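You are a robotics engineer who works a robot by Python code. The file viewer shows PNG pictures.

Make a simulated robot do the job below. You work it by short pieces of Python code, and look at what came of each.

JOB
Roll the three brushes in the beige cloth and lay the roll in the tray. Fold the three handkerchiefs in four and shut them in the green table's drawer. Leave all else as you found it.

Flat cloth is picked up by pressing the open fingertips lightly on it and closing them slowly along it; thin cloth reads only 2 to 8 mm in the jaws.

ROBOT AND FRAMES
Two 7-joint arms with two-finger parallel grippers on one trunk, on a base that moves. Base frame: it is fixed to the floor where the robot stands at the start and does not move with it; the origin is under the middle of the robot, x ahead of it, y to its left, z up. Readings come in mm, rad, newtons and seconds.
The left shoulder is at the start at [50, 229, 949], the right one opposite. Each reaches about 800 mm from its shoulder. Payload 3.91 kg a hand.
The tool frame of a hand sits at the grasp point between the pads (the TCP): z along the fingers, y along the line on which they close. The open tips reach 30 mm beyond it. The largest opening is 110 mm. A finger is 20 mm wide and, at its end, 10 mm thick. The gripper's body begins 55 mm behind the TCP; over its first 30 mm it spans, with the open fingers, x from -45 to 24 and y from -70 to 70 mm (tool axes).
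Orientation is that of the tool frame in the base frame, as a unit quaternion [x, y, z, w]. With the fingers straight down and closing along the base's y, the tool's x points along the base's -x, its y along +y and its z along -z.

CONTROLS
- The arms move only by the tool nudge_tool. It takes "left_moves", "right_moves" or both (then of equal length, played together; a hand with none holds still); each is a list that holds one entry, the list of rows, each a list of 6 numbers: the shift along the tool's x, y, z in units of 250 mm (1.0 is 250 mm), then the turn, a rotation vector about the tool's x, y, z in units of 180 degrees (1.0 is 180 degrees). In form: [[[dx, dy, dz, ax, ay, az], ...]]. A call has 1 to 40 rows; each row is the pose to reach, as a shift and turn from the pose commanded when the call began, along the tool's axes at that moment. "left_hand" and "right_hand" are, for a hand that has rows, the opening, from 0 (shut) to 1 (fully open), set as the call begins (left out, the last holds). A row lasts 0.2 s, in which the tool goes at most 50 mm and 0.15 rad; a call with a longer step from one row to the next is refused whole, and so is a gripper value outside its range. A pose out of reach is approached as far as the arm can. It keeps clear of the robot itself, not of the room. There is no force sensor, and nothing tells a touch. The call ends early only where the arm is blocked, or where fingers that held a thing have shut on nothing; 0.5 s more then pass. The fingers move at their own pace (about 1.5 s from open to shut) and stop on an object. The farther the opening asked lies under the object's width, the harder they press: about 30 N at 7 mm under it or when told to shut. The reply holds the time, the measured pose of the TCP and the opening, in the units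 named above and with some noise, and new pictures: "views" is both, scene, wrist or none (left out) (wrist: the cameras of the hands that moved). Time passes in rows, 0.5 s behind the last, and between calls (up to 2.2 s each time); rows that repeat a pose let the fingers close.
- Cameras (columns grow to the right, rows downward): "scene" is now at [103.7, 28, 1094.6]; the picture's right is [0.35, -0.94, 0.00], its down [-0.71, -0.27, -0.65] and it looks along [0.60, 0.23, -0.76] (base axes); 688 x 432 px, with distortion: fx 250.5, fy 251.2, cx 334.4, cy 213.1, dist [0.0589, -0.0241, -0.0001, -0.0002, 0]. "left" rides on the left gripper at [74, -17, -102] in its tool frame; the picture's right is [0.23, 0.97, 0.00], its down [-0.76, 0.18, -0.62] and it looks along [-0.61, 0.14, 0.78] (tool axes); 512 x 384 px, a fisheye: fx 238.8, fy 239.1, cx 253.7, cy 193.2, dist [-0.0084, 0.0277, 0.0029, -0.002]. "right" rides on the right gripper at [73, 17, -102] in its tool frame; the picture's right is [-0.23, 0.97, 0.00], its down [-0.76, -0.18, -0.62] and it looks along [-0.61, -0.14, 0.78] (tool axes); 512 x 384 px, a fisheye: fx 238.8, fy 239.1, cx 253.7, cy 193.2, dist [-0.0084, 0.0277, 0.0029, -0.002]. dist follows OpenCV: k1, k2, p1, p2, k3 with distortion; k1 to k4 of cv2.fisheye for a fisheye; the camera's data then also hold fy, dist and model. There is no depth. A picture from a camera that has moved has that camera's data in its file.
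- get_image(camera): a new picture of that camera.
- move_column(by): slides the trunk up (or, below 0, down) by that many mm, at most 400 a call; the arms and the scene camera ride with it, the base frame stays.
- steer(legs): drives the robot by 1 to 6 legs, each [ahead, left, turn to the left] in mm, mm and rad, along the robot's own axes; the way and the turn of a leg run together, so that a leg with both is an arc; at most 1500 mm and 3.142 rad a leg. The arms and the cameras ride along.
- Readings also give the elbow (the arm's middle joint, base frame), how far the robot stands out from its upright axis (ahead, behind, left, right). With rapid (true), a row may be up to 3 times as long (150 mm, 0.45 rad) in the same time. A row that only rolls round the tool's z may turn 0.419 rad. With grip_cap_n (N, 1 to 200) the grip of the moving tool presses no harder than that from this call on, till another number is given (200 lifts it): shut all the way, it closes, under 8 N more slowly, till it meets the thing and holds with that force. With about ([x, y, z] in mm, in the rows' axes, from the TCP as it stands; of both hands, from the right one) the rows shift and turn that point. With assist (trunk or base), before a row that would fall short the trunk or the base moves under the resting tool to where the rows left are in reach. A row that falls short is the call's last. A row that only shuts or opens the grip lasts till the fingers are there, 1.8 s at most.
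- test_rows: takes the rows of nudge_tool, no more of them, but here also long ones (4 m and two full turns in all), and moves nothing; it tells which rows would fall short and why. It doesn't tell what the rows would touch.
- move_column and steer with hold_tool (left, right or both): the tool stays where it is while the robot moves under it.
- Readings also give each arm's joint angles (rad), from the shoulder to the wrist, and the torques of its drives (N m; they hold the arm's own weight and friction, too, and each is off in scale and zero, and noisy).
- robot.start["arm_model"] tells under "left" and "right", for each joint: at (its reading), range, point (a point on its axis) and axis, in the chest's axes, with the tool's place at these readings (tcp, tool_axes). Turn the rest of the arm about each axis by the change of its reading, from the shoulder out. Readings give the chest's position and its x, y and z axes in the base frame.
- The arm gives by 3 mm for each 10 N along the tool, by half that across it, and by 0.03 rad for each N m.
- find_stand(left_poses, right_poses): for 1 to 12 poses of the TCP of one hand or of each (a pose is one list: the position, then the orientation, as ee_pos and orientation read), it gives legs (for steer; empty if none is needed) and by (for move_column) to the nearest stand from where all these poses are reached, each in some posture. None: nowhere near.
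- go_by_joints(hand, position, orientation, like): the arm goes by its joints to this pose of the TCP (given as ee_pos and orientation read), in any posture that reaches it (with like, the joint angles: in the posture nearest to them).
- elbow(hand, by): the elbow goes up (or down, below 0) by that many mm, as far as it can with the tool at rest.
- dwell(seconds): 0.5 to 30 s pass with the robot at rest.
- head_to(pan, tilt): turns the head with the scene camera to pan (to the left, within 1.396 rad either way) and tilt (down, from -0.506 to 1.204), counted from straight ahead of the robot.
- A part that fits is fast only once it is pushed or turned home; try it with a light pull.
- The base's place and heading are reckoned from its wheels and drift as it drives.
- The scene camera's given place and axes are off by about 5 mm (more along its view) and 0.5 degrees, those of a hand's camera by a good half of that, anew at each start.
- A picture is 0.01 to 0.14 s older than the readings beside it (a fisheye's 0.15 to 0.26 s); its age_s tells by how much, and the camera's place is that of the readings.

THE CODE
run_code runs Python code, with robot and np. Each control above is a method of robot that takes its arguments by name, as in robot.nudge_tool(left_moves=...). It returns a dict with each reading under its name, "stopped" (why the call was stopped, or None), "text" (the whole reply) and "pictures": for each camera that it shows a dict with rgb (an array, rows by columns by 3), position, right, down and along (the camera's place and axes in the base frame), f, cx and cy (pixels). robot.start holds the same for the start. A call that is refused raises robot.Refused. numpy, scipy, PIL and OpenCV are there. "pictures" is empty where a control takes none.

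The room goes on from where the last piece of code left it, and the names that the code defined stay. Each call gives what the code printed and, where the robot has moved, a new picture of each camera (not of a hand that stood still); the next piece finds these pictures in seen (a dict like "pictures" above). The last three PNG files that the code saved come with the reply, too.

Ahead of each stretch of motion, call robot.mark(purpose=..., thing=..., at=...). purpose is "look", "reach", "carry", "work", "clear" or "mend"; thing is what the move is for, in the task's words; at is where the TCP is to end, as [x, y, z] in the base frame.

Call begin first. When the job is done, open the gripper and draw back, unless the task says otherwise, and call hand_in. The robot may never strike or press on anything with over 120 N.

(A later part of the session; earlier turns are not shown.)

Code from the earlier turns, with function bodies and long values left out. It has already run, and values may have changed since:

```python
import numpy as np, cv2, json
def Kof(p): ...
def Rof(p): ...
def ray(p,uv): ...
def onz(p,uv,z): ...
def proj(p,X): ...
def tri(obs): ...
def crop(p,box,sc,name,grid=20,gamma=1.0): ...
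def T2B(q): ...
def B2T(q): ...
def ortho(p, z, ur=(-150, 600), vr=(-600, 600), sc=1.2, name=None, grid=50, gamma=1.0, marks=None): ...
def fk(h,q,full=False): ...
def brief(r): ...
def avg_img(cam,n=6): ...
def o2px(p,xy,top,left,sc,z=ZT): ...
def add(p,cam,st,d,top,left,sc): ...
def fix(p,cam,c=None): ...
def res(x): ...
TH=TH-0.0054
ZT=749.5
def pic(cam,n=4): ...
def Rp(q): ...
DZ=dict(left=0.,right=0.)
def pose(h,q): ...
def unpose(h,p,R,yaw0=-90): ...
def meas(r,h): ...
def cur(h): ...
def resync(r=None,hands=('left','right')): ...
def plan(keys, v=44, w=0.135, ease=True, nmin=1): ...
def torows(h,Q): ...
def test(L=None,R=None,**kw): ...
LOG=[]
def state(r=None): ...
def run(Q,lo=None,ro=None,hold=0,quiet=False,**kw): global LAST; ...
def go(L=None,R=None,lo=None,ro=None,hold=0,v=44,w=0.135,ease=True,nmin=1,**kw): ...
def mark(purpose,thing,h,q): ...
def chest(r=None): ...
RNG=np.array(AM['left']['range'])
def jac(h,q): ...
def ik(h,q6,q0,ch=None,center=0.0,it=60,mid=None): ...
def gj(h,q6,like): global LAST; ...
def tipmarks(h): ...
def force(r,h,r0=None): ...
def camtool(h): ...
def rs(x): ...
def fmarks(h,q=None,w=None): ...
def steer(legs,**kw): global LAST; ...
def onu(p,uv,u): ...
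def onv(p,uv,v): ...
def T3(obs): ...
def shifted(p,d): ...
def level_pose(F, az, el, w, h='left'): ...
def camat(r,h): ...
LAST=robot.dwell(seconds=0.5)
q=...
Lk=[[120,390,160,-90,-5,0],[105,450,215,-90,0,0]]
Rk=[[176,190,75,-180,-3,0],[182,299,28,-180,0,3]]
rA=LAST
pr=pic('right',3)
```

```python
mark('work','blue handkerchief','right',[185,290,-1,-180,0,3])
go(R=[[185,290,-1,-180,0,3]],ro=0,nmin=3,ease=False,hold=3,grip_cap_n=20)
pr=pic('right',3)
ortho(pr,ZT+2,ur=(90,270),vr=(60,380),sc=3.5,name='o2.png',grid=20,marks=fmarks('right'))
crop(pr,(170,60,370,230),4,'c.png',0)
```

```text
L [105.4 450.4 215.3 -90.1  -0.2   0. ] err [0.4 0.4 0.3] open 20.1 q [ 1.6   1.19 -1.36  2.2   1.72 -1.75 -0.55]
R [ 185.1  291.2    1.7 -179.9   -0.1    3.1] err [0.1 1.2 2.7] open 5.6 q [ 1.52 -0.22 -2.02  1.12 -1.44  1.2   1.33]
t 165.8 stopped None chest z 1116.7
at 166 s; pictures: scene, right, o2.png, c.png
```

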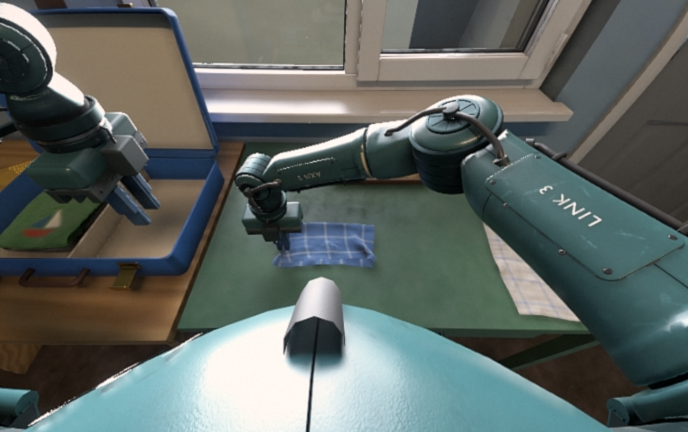

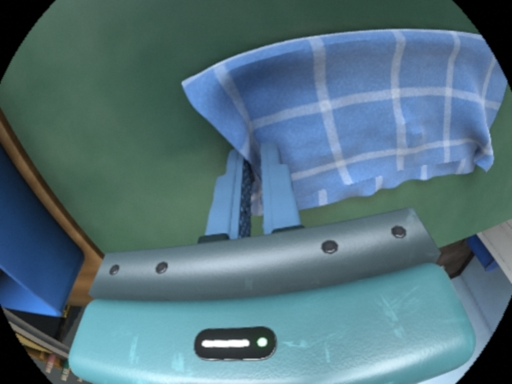

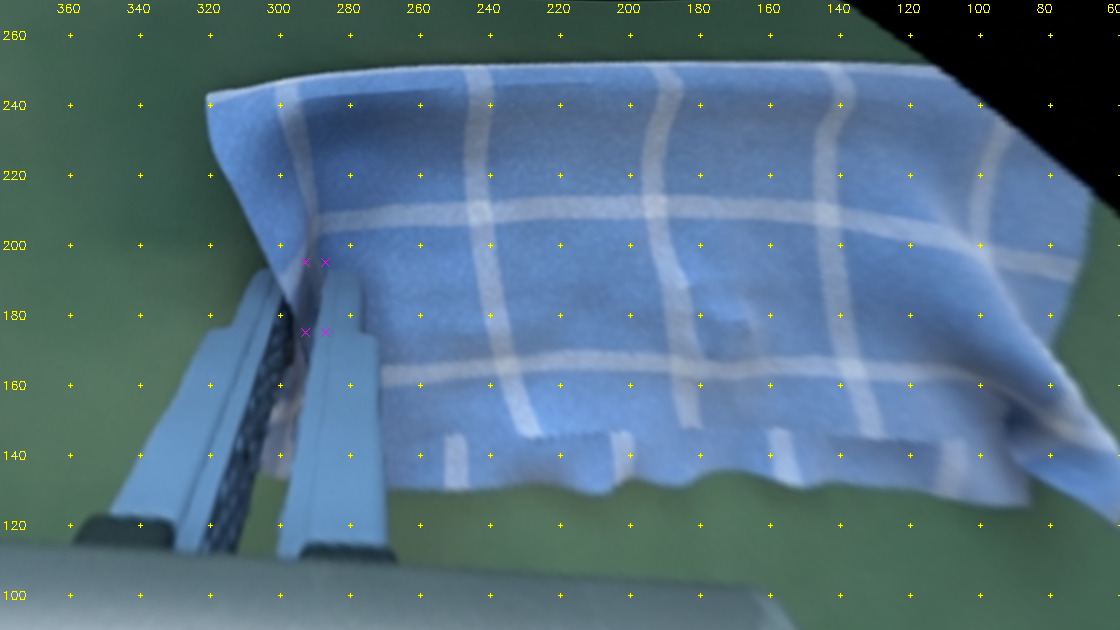

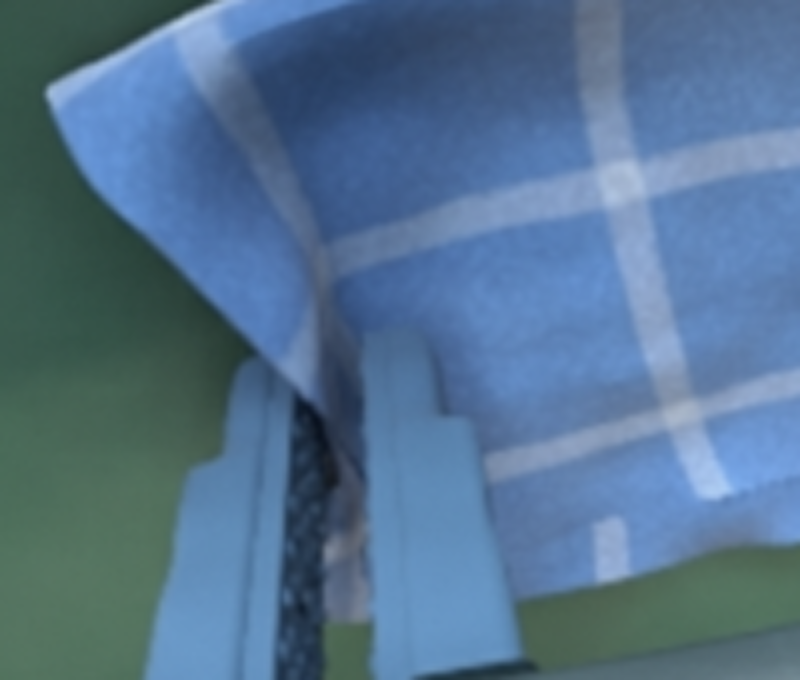

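```python
Rk=[[185,274,36,-180,0,0],[185,238,66,-180,0,-10],[186,192,76,-180,0,-20],[187,148,60,-180,0,-30],[188,118,32,-180,0,-37],[188,110,17,-180,0,-40]]
mark('work','blue handkerchief','right',Rk[-1])
go(R=Rk,v=26)
pr=pic('right',3); p=pic('scene',3); pl=pic('left',2)
ortho(pr,ZT+5,ur=(90,290),vr=(30,280),sc=3.5,name='o2.png',grid=20,marks=fmarks('right'))
ortho(p,ZT+5,ur=(90,290),vr=(30,280),sc=3.5,name='o1.png',grid=20)
```

```text
L [105.7 450.5 215.2 -90.2  -0.2   0. ] err [0.7 0.5 0.2] open 20.1 q [ 1.64  1.19 -1.41  2.2   1.72 -1.74 -0.55]
R [ 188.6  109.7   16.3 -179.9   -0.1  -40. ] err [ 0.6 -0.3 -0.7] open 2.6 q [ 1.31  0.8  -1.81  1.73 -1.24  0.66  0.62]
t 168.5 stopped None chest z 1117.0
at 169 s; pictures: scene, right, o2.png, o1.png
```

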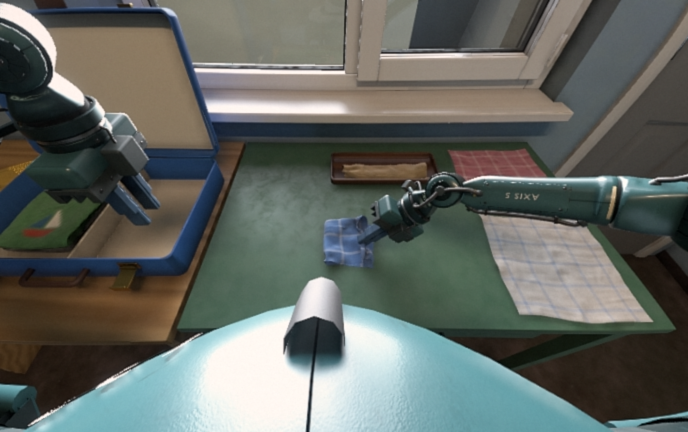

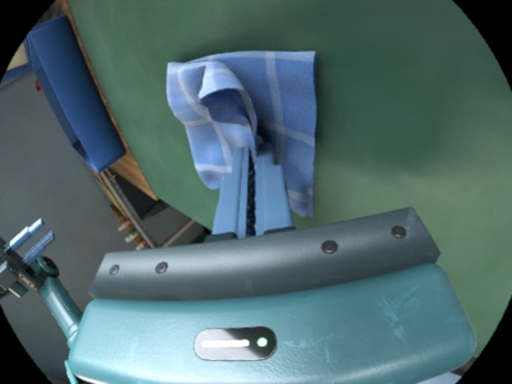

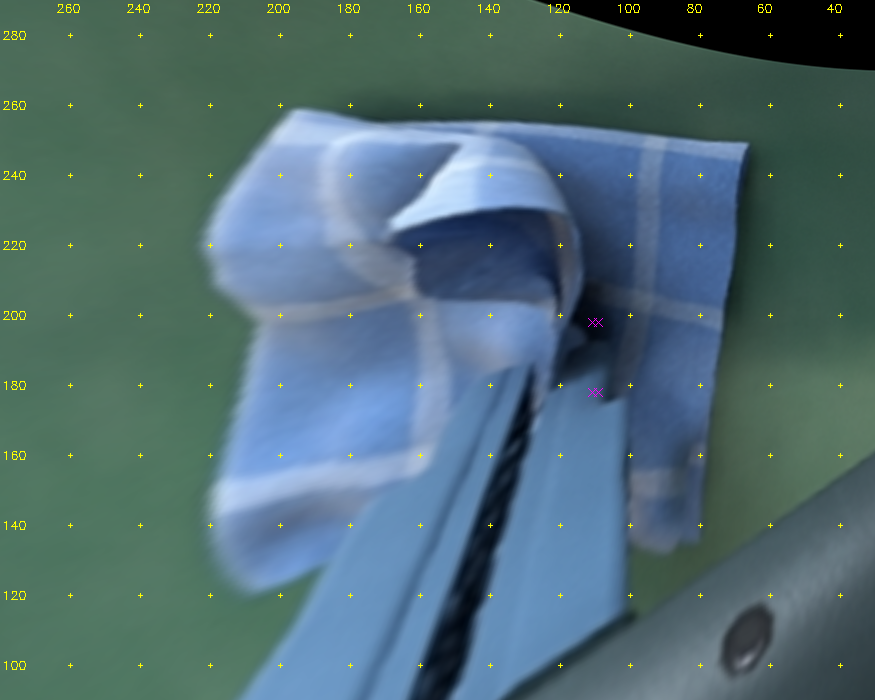

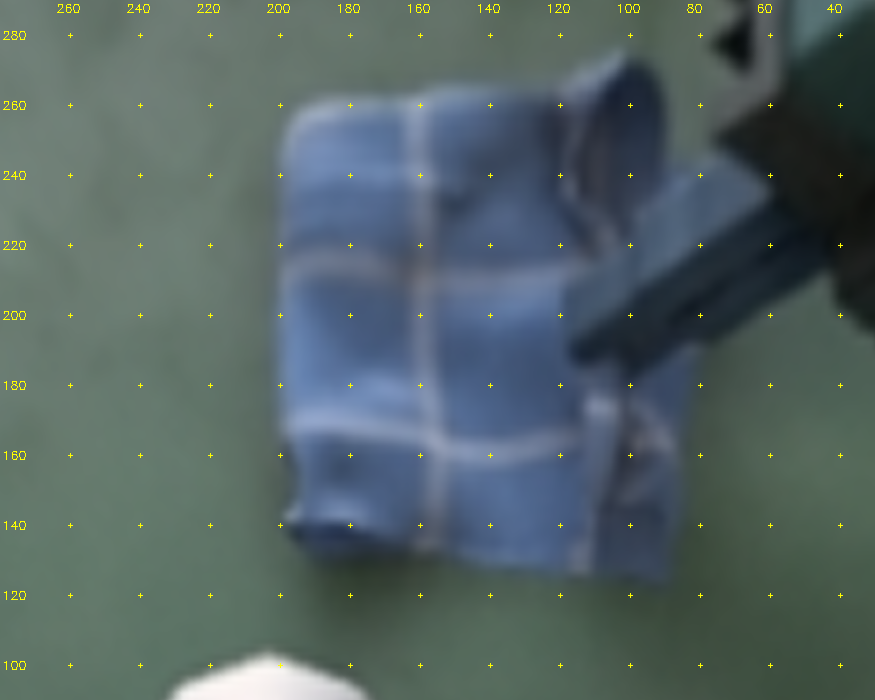

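```python
Rk=[[188,104,20,-180,0,-40],[188,66,24,-180,0,-40],[186,25,70,-180,0,-25]]
mark('clear','blue handkerchief','right',Rk[-1])
go(R=[[188,110,20,-180,0,-40]],ro=20,ease=False,hold=2,quiet=True)
go(R=Rk,v=26)
pr=pic('right',3); p=pic('scene',3)
ortho(pr,ZT+5,ur=(90,290),vr=(30,280),sc=3.5,name='o2.png',grid=20,marks=fmarks('right'))
ortho(p,ZT+5,ur=(90,290),vr=(30,280),sc=3.5,name='o1.png',grid=20)
```

```text
L [105.7 450.4 215.4 -90.2  -0.2  -0.1] err [0.7 0.4 0.4] open 20.1 q [ 1.64  1.19 -1.42  2.2   1.72 -1.73 -0.55]
R [ 186.4   24.2   70.2 -180.3    0.   -25. ] err [ 0.4 -0.8  0.2] open 20.5 q [ 1.54  0.95 -1.86  1.86 -1.36  0.95  0.79]
t 170.9 stopped None chest z 1120.0
at 171 s; pictures: scene, right, o2.png, o1.png
```

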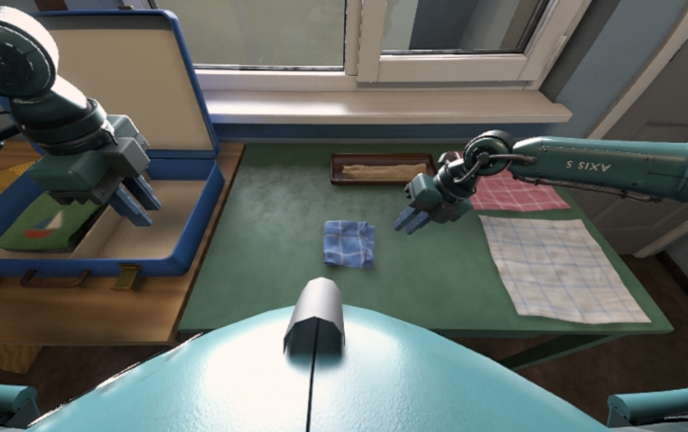

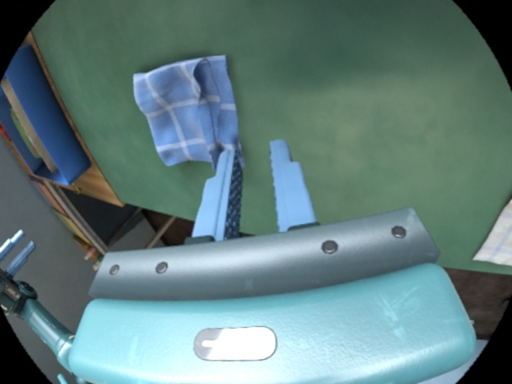

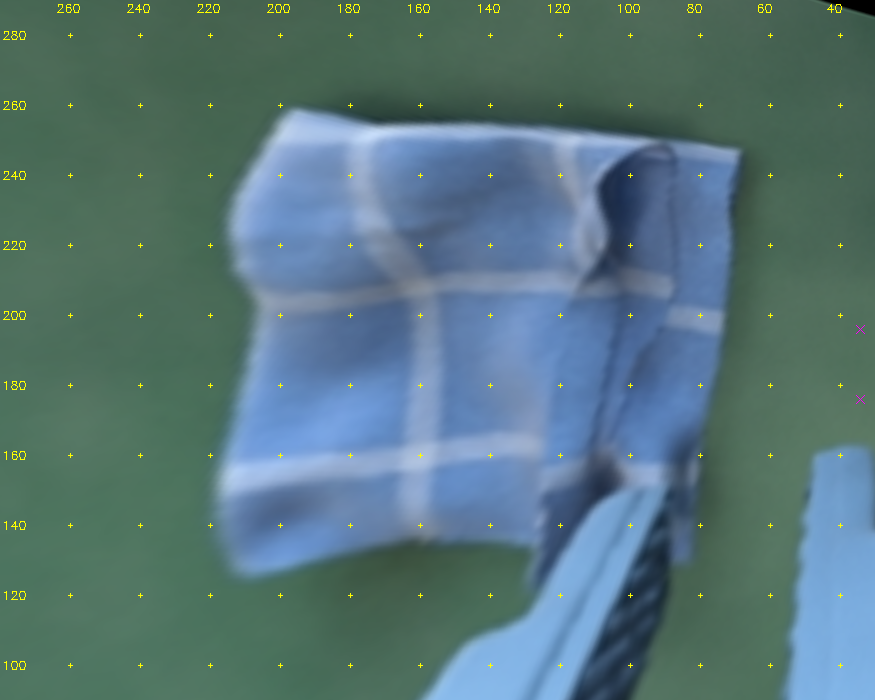

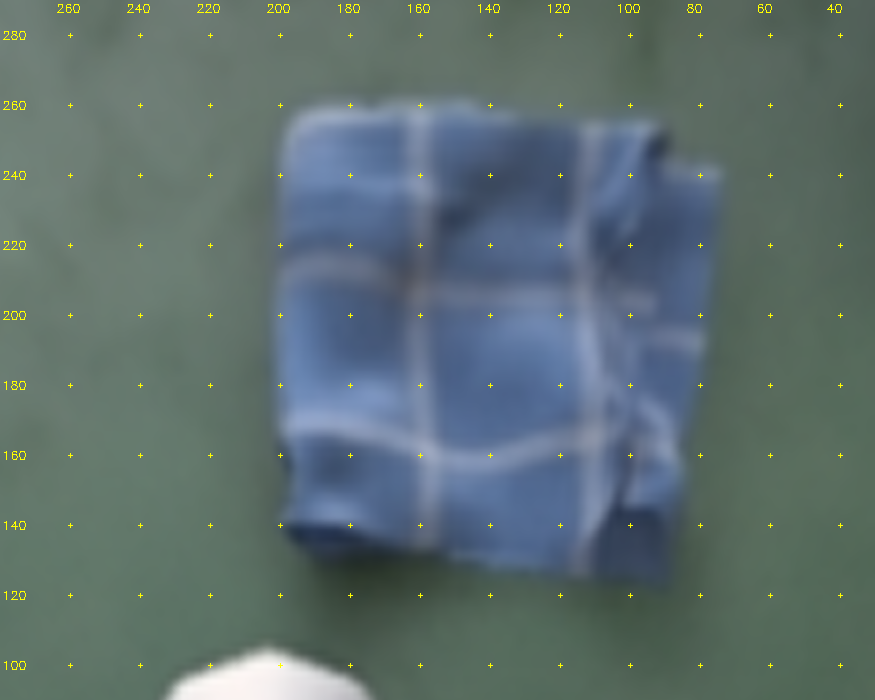

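```python
pr=pic('right',5); p=pic('scene',6)
crop(pr,(120,40,260,180),7,'c.png',0)
crop(p,(312,208,388,278),12,'c2.png',0)
```

```text
at 171 s; pictures: c.png, c2.png
```

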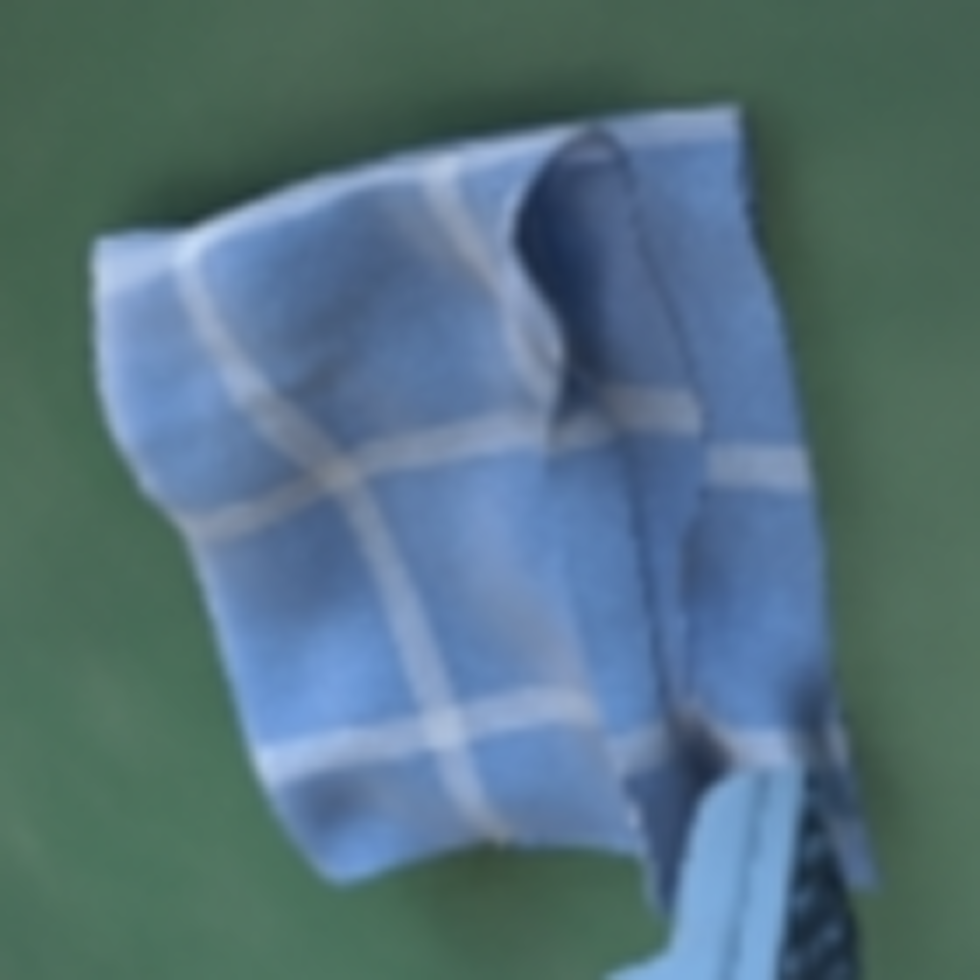

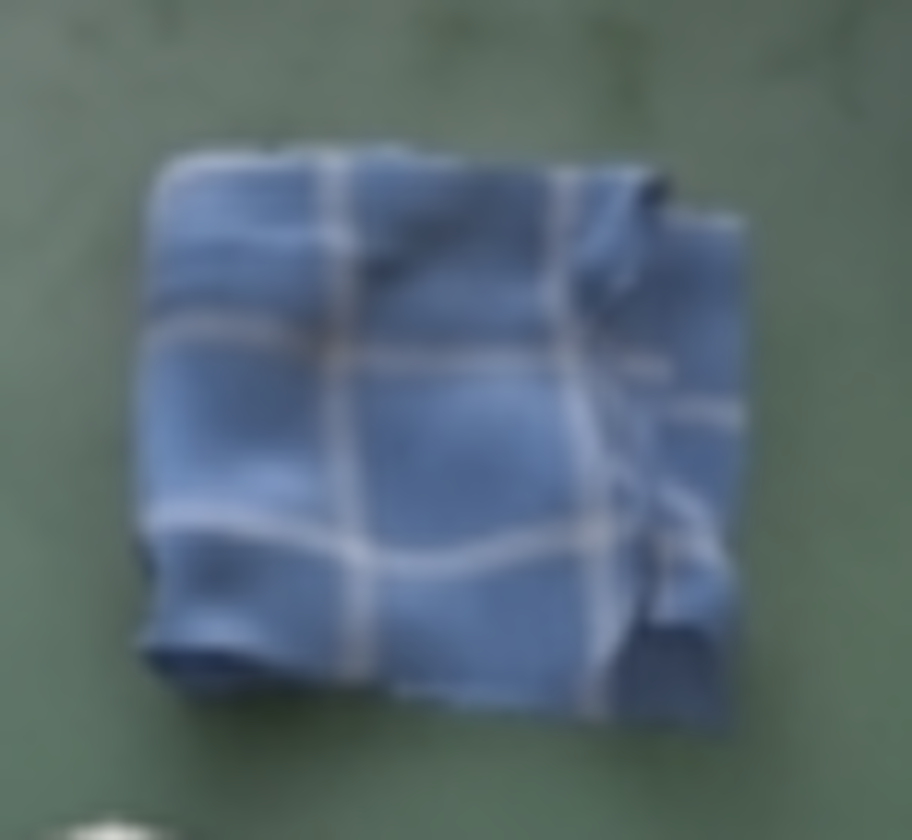

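```python
print(B2T(LAST['chest position']),LAST['robot x, y, heading'],TH)
b=B2T(list(LAST['robot x, y, heading'][:2])+[0]); print(b)
mark('reach','white handkerchief','right',[99,-473,70,-180,0,-25])
r=steer([[float(-335-b[0]),float(-315-b[1]),0.0]])
p=pic('scene',4)
ortho(p,ZT,ur=(-30,600),vr=(-520,220),sc=1.5,name='o1.png',grid=50)
```

```text
[-248.412  182.498 1120.   ] [144.4, 198.3, 0.381] 0.3738580963773015
[-248.196  183.596    0.   ]
L [ 20.  -50.7 215.4 -90.   -0.2  -0.1] err [0. 0. 0.] open 20.1 q [ 1.64  1.19 -1.42  2.2   1.72 -1.73 -0.55]
R [ 102.  -476.1   69.8 -180.     0.1  -25.2] err [0. 0. 0.] open 20.5 q [ 1.54  0.95 -1.86  1.86 -1.36  0.94  0.79]
t 175.6 stopped None chest z 1119.8
[-333.13  -319.862 1119.8  ] [246.7, -299.0, 0.376] [530.0, 300.0, 570.0, 540.0]
at 176 s; pictures: scene, right, left, o1.png
```

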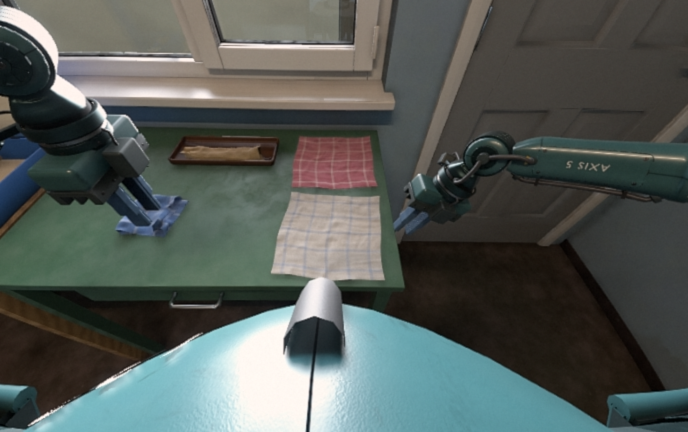

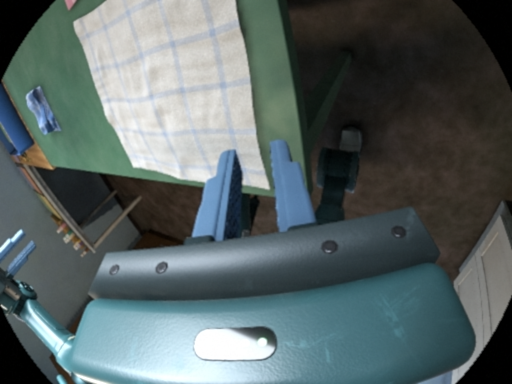

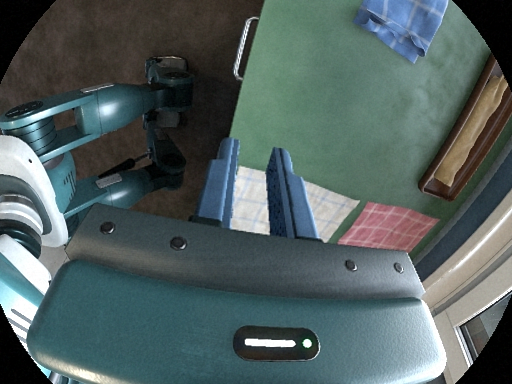

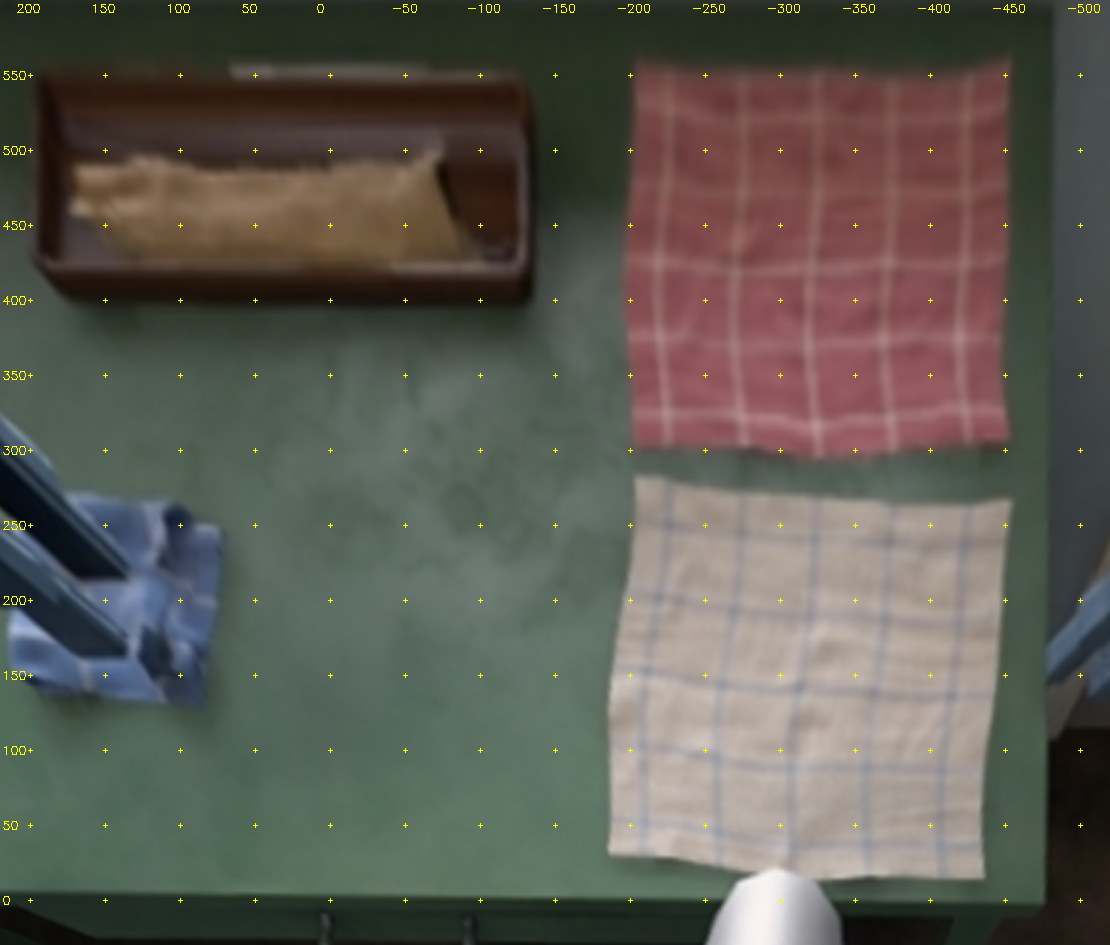

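```python
def chk(h,ks,q=None,ch=None):
    q=LAST[h+'_joint angles'] if q is None else q; prev=cur(h)
    for k in ks:
        k=np.array(k,float)
        for s in np.linspace(0,1,6)[1:]:
            q,e,a,el=ik(h,prev+(k-prev)*s,q,ch=ch)
        prev=k
        print(h[0],k.astype(int).tolist(),np.round(q,2),round(e,1),round(a,3),el.round(),'margin',np.round(np.minimum(q-RNG[:,0],RNG[:,1]-q).min(),2))
    return q
def foldk(u0,v0,u1,v1,yaw,endlean=-40):
    P=[(0,-1,3),(0.10,42,0),(0.29,78,-10),(0.52,90,-20),(0.76,72,-30),(0.94,36,endlean+3),(1,14,endlean)]
    return [[u0+(u1-u0)*s,v0+(v1-v0)*s,z,yaw,le,0] for s,z,le in P]
Lk=[[263,-229,28,-93,3,0]]+foldk(253,-229,52,-211,-93)
for y in(-93,-273):
    Rk=[[250,-430,28,y,3,0]]+foldk(240,-430,38,-412,y)
    chk('right',Rk)
    test(L=Lk,R=Rk)
chk('left',Lk);
```

```text
r [250, -430, 28, -93, 3, 0] [ 1.47  0.21 -1.85  0.88 -1.42  1.32 -0.86] 0.0 0.0 [  23. -593. 1083.] margin 0.61
r [240, -430, -1, -93, 3, 0] [ 1.43  0.22 -1.87  0.9  -1.44  1.27 -0.84] 0.0 0.0 [  21. -595. 1070.] margin 0.62
r [219, -428, 42, -93, 0, 0] [ 1.54  0.33 -1.88  1.19 -1.48  1.26 -0.66] 0.0 0.0 [  17. -631. 1103.] margin 0.68
r [181, -424, 78, -93, -10, 0] [ 1.66  0.48 -1.93  1.62 -1.67  1.18 -0.34] 0.0 0.0 [   2. -673. 1138.] margin 0.64
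r [134, -420, 90, -93, -20, 0] [ 1.72  0.55 -1.98  1.96 -1.95  1.18  0.01] 0.0 0.0 [ -10. -694. 1152.] margin 0.55
r [86, -416, 72, -93, -30, 0] [ 1.66  0.54 -2.07  2.21 -2.33  1.29  0.37] 0.0 0.0 [  -6. -691. 1135.] margin 0.3
r [50, -413, 36, -93, -37, 0] [ 1.52  0.46 -2.17  2.29 -2.65  1.45  0.6 ] 0.0 0.0 [   3. -670. 1094.] margin 0.22
r [38, -412, 14, -93, -40, 0] [ 1.44  0.42 -2.23  2.28 -2.78  1.52  0.68] 0.0 0.0 [   4. -658. 1069.] margin 0.08
22 rows: every row is in reach
r [250, -430, 28, -273, 3, 0] [ 1.53  0.18 -2.01  0.87 -1.27  1.25  2.27] 0.0 0.0 [  26. -586. 1100.] margin 0.56
r [240, -430, -1, -273, 3, 0] [ 1.49  0.19 -2.03  0.9  -1.29  1.2   2.29] 0.0 0.0 [  24. -588. 1086.] margin 0.54
r [219, -428, 42, -273, 0, 0] [ 1.62  0.3  -2.05  1.19 -1.34  1.17  2.46] 0.0 0.0 [  20. -622. 1127.] margin 0.52
r [181, -424, 78, -273, -10, 0] [ 1.79  0.42 -2.12  1.62 -1.55  1.05  2.81] 0.0 0.0 [   3. -658. 1173.] margin 0.19
r [134, -420, 90, -273, -20, 0] [ 1.35  0.61 -1.55  1.96 -2.12  1.47  3.  ] 0.0 0.002 [ -23. -709. 1062.] margin 0.0
r [86, -416, 72, -273, -30, 0] [ 0.9   0.61 -1.28  2.21 -2.61  1.71  3.  ] 0.0 0.0 [ -69. -708.  959.] margin 0.0
r [50, -413, 36, -273, -37, 0] [ 0.71  0.61 -1.38  2.3  -2.86  1.7   3.  ] 19.3 0.124 [-106. -711.  921.] margin 0.0
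r [38, -412, 14, -273, -40, 0] [ 0.68  0.63 -1.48  2.3  -2.86  1.66  3.  ] 46.3 0.285 [-116. -715.  917.] margin 0.0
23 rows: right hand would fall short: row 22, 23 (row 22: joint 5, 7 at its end (1 is at the shoulder); short by 30.0 mm and 0.07 rad; another posture of the arm reaches the last pose; with assist the robot looks for a place from which the rows are in reach)
l [263, -229, 28, -93, 3, 0] [ 1.35  0.09 -1.58  0.68  1.49 -1.43 -1.04] 0.0 0.0 [  19.  -81. 1053.] margin 0.49
l [253, -229, -1, -93, 3, 0] [ 1.31  0.11 -1.6   0.71  1.47 -1.38 -1.01] 0.0 0.0 [  15.  -77. 1039.] margin 0.51
l [232, -227, 42, -93, 0, 0] [ 1.37  0.27 -1.6   1.07  1.44 -1.41 -0.82] 0.0 0.0 [  14.  -27. 1060.] margin 0.6
l [194, -223, 78, -93, -10, 0] [ 1.43  0.46 -1.62  1.54  1.3  -1.37 -0.52] 0.0 0.0 [  -1.   30. 1080.] margin 0.63
l [148, -219, 90, -93, -20, 0] [ 1.45  0.58 -1.67  1.9   1.07 -1.37 -0.24] 0.0 0.0 [ -17.   64. 1085.] margin 0.61
l [100, -215, 72, -93, -30, 0] [ 1.38  0.64 -1.77  2.17  0.73 -1.42  0.03] 0.0 0.0 [ -30.   80. 1067.] margin 0.34
l [64, -212, 36, -93, -37, 0] [ 1.26  0.63 -1.9   2.27  0.39 -1.5   0.2 ] 0.0 0.0 [ -38.   78. 1033.] margin 0.25
l [52, -211, 14, -93, -40, 0] [ 1.19  0.61 -1.97  2.26  0.24 -1.52  0.27] 0.0 0.0 [ -43.   74. 1014.] margin 0.25
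at 176 s; pictures: scene
```

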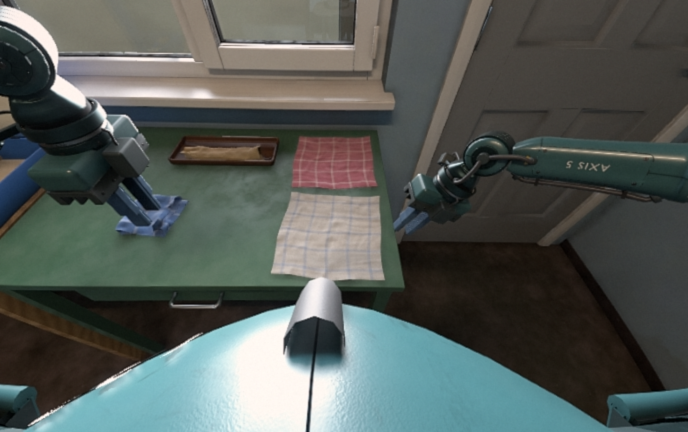

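```python
Lk=[[190,-180,110,-92,2,0],[263,-229,26,-93,3,0]]
Rk=[[205,-445,62,-120,2,-8],[250,-430,26,-93,3,0]]
mark('reach','white handkerchief','right',Rk[-1])
go(L=Lk,R=Rk,lo=36,ro=36)
rA=LAST
pl=pic('left',3); pr=pic('right',3)
ortho(pl,ZT+1,ur=(190,330),vr=(-330,-150),sc=5,name='o1.png',grid=20,marks=fmarks('left'))
ortho(pr,ZT+1,ur=(190,330),vr=(-490,-310),sc=5,name='o2.png',grid=20,marks=fmarks('right'))
```

```text
L [ 263.3 -227.9   26.1  -93.     3.     0. ] err [0.3 1.1 0.1] open 36.0 q [ 1.35  0.09 -1.56  0.68  1.46 -1.44 -1.04]
R [ 249.4 -429.8   26.1  -93.     2.9    0.1] err [-0.6  0.2  0.1] open 35.6 q [ 1.46  0.22 -1.83  0.88 -1.44  1.32 -0.85]
t 179.1 stopped None chest z 1118.2
at 179 s; pictures: scene, right, left, o1.png, o2.png
```

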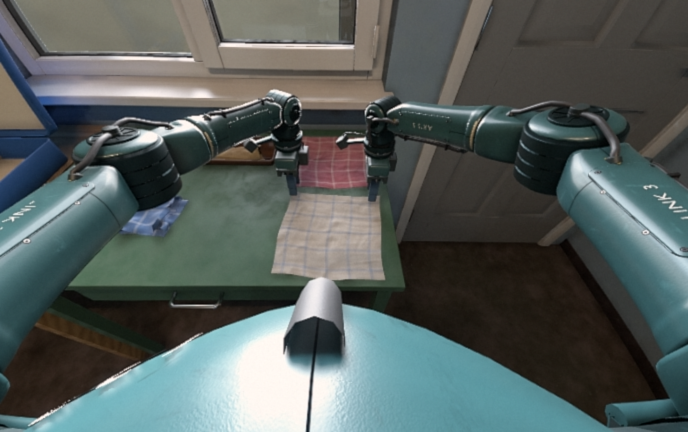

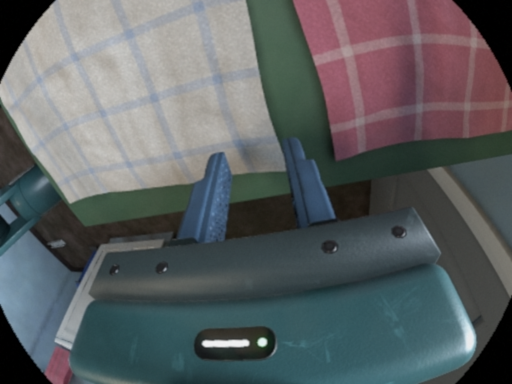

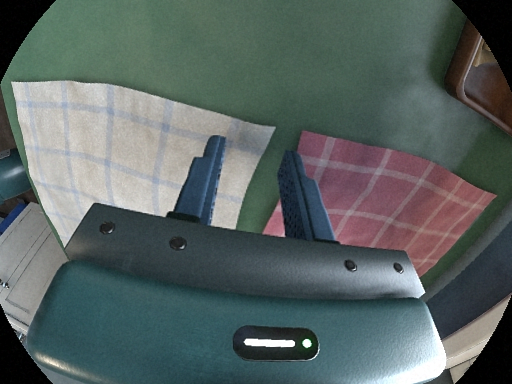

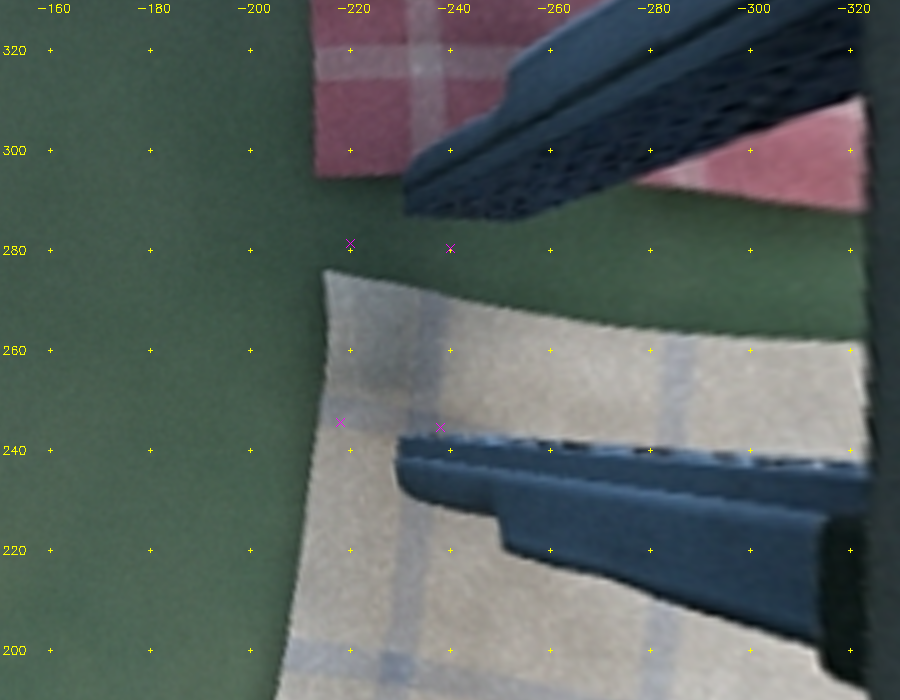

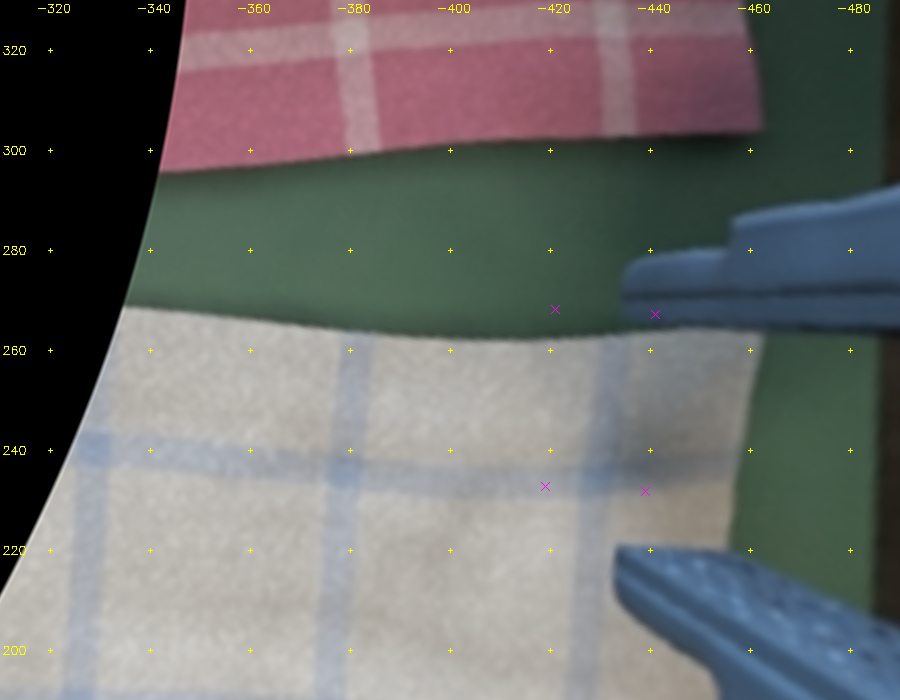

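```python
ortho(pl,ZT+1,ur=(-20,300),vr=(-330,-150),sc=2.5,name='o1.png',grid=20)
ortho(pr,ZT+1,ur=(-20,300),vr=(-490,-310),sc=2.5,name='o2.png',grid=20)
Lk=[[257,-238,10,-96,3,0],[257,-238,-1,-96,3,0]]
Rk=[[250,-436,10,-92,3,0],[250,-436,-1.5,-92,3,0]]
mark('reach','white handkerchief','right',Rk[-1])
go(L=Lk,R=Rk,v=14)
print(force(LAST,'left',rA).round(1),force(LAST,'right',rA).round(1))
```

```text
L [ 256.4 -237.3    0.2  -95.7    2.9    0. ] err [-0.6  0.7  1.2] open 36.0 q [ 1.3   0.06 -1.56  0.65  1.44 -1.4  -1.08]
R [ 250.  -435.     1.7  -92.2    2.6    0. ] err [-0.   1.   3.2] open 35.0 q [ 1.42  0.2  -1.84  0.84 -1.46  1.29 -0.9 ]
t 180.3 stopped None chest z 1118.5
[ 1.4 -0.8 -0.5] [-2.   0.1  6. ]
at 180 s; pictures: scene, right, left, o1.png, o2.png
```

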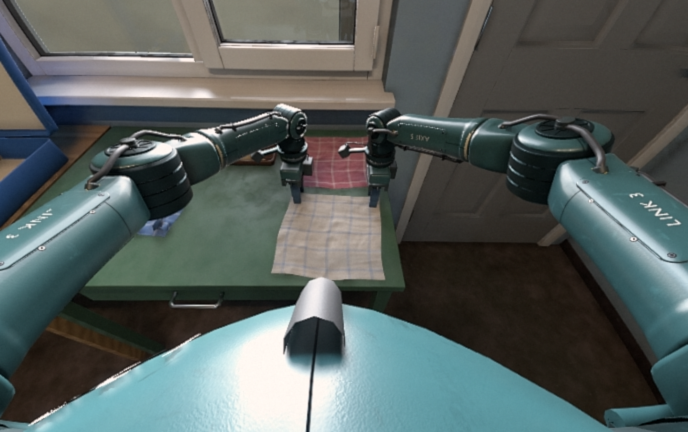

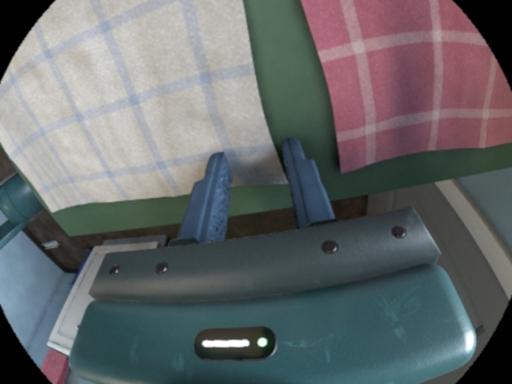

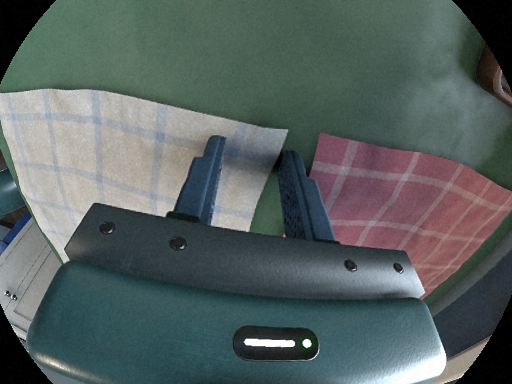

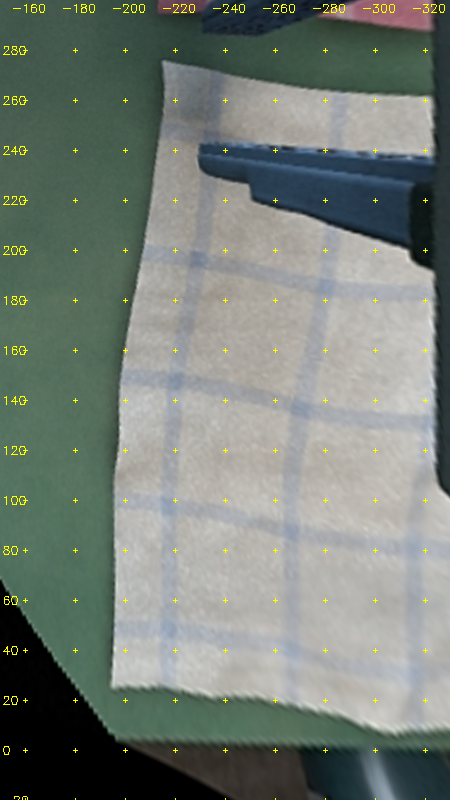

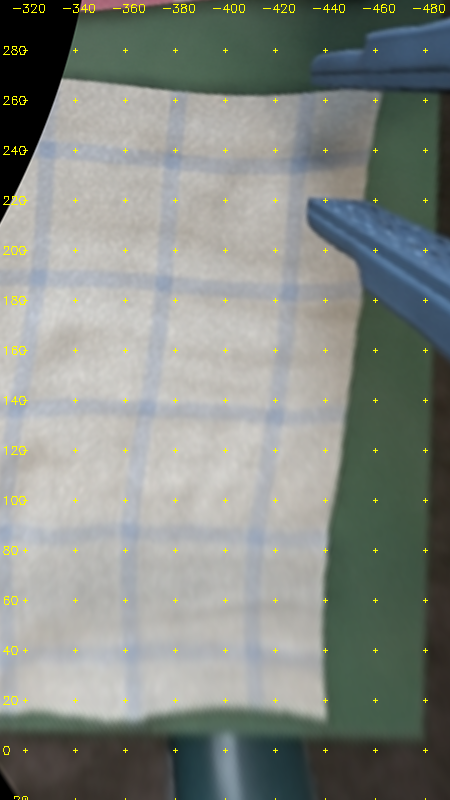

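```python
go(L=[[257,-238,-3.2,-96,3,0]],ease=False,quiet=True)
print(np.round(unpose('left',*meas(LAST,'left'))-cur('left'),1)[:3],force(LAST,'left',rA).round(1))
mark('work','white handkerchief','right',[240,-436,-1.5,-92,3,0])
go(L=[[247,-237,-3.2,-96,3,0]],R=[[240,-436,-1.5,-92,3,0]],lo=0,ro=0,nmin=3,ease=False,hold=3,grip_cap_n=20)
pl=pic('left',3); pr=pic('right',3)
crop(pl,(150,90,350,250),4,'c.png',0); crop(pr,(150,60,350,250),4,'c2.png',0)
```

```text
[-0.4  0.7  3.3] [-1.2  0.7  6.3]
L [ 247.2 -237.     0.1  -95.9    2.7    0. ] err [ 0.2 -0.   3.3] open 2.0 q [ 1.31  0.11 -1.6   0.75  1.46 -1.38 -1.02]
R [ 239.8 -434.9    1.3  -92.2    2.9   -0. ] err [-0.2  1.1  2.8] open 2.3 q [ 1.42  0.23 -1.84  0.91 -1.46  1.28 -0.86]
t 182.3 stopped None chest z 1119.7
at 182 s; pictures: scene, right, left, c.png, c2.png
```

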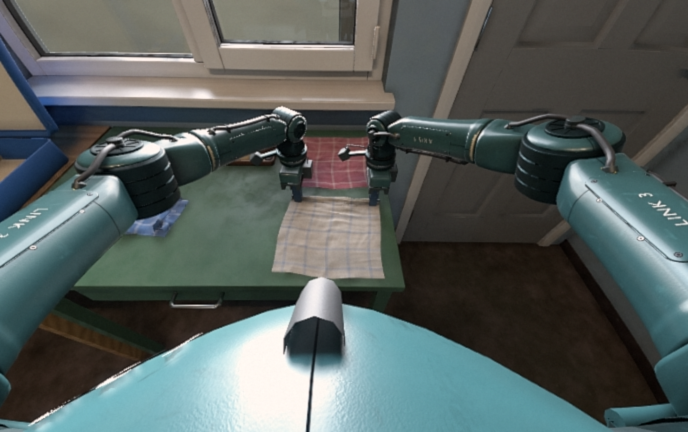

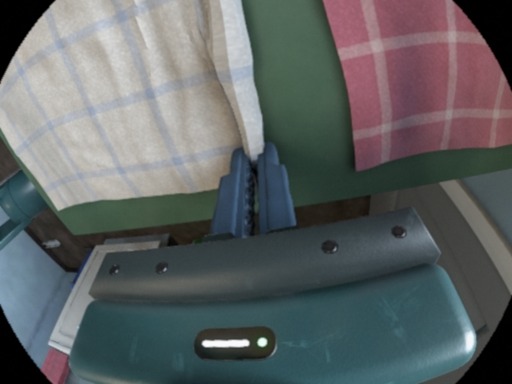

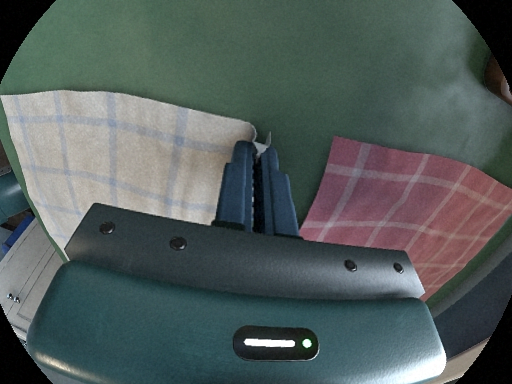

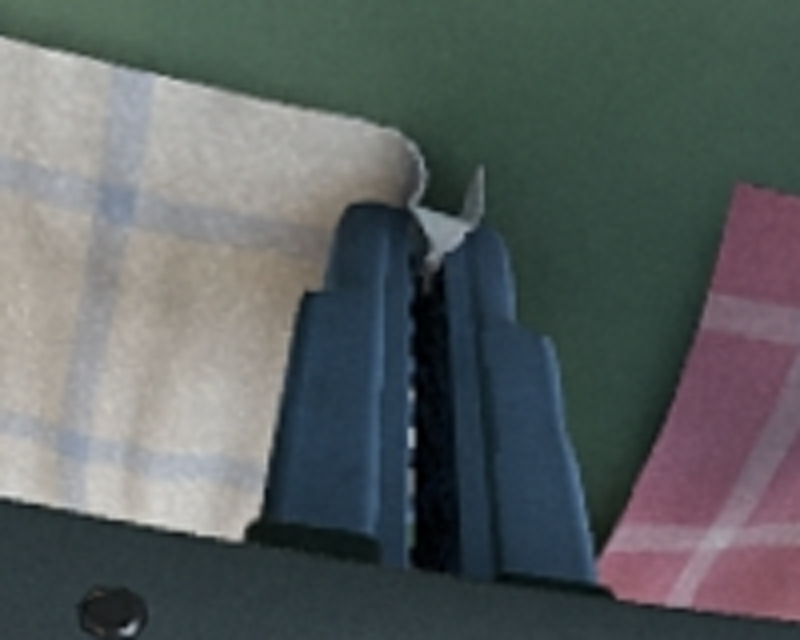

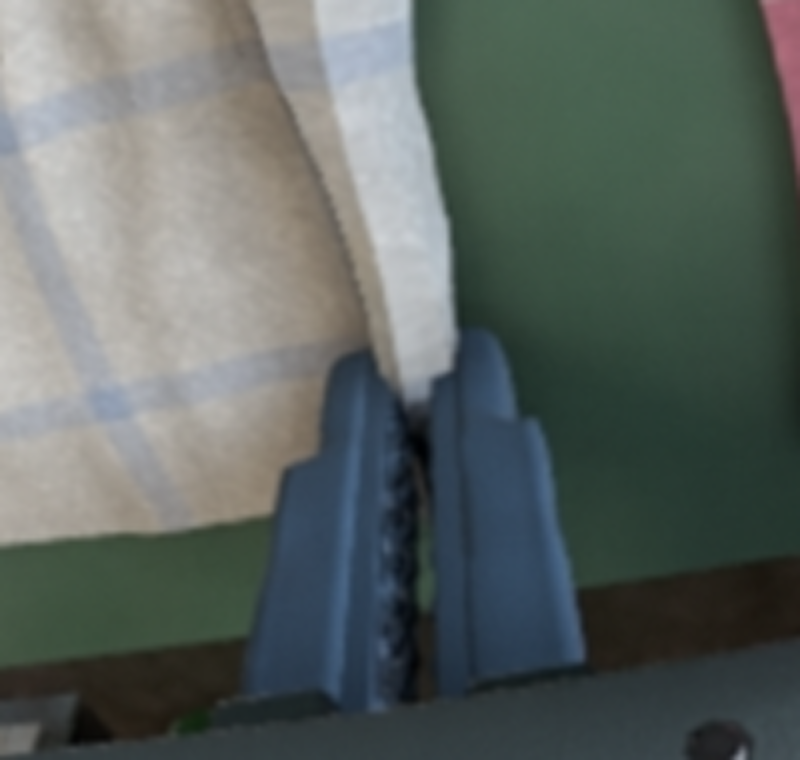

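```python
def foldk(u0,v0,u1,v1,yaw,endlean=-37,zend=14,H=80,yaw1=None):
    yaw1=yaw if yaw1 is None else yaw1
    P=[(0.10,.48*H,0),(0.29,.87*H,.25),(0.52,H,.5),(0.76,.8*H,.75),(0.94,.42*H,.93),(1,zend,1)]
    return [[u0+(u1-u0)*s,v0+(v1-v0)*s,z,yaw+(yaw1-yaw)*s,le*endlean,0] for s,z,le in P]
Lk=foldk(247,-237,52,-218,-96,zend=15,yaw1=-94); Rk=foldk(240,-436,43,-414,-92,zend=13)
mark('work','white handkerchief','right',Rk[-1])
go(L=Lk,R=Rk,v=26)
pl=pic('left',3); pr=pic('right',3); p=pic('scene',3)
ortho(pl,ZT+3,ur=(-20,180),vr=(-330,-150),sc=4,name='o1.png',grid=20,marks=fmarks('left'))
ortho(pr,ZT+3,ur=(-20,180),vr=(-490,-290),sc=4,name='o2.png',grid=20,marks=fmarks('right'))
ortho(p,ZT+3,ur=(-20,200),vr=(-490,-150),sc=3,name='o3.png',grid=20)
```

```text
L [  51.7 -217.7   14.9  -93.9  -36.7    0.2] err [-0.3  0.3 -0.1] open 2.0 q [ 1.21  0.6  -1.95  2.24  0.34 -1.5   0.23]
R [  42.9 -413.2   13.4  -92.   -37.1    0. ] err [-0.1  0.8  0.4] open 2.0 q [ 1.45  0.45 -2.2   2.26 -2.72  1.46  0.61]
t 185.3 stopped None chest z 1119.8
at 185 s; pictures: scene, right, left, o1.png, o2.png, o3.png
```

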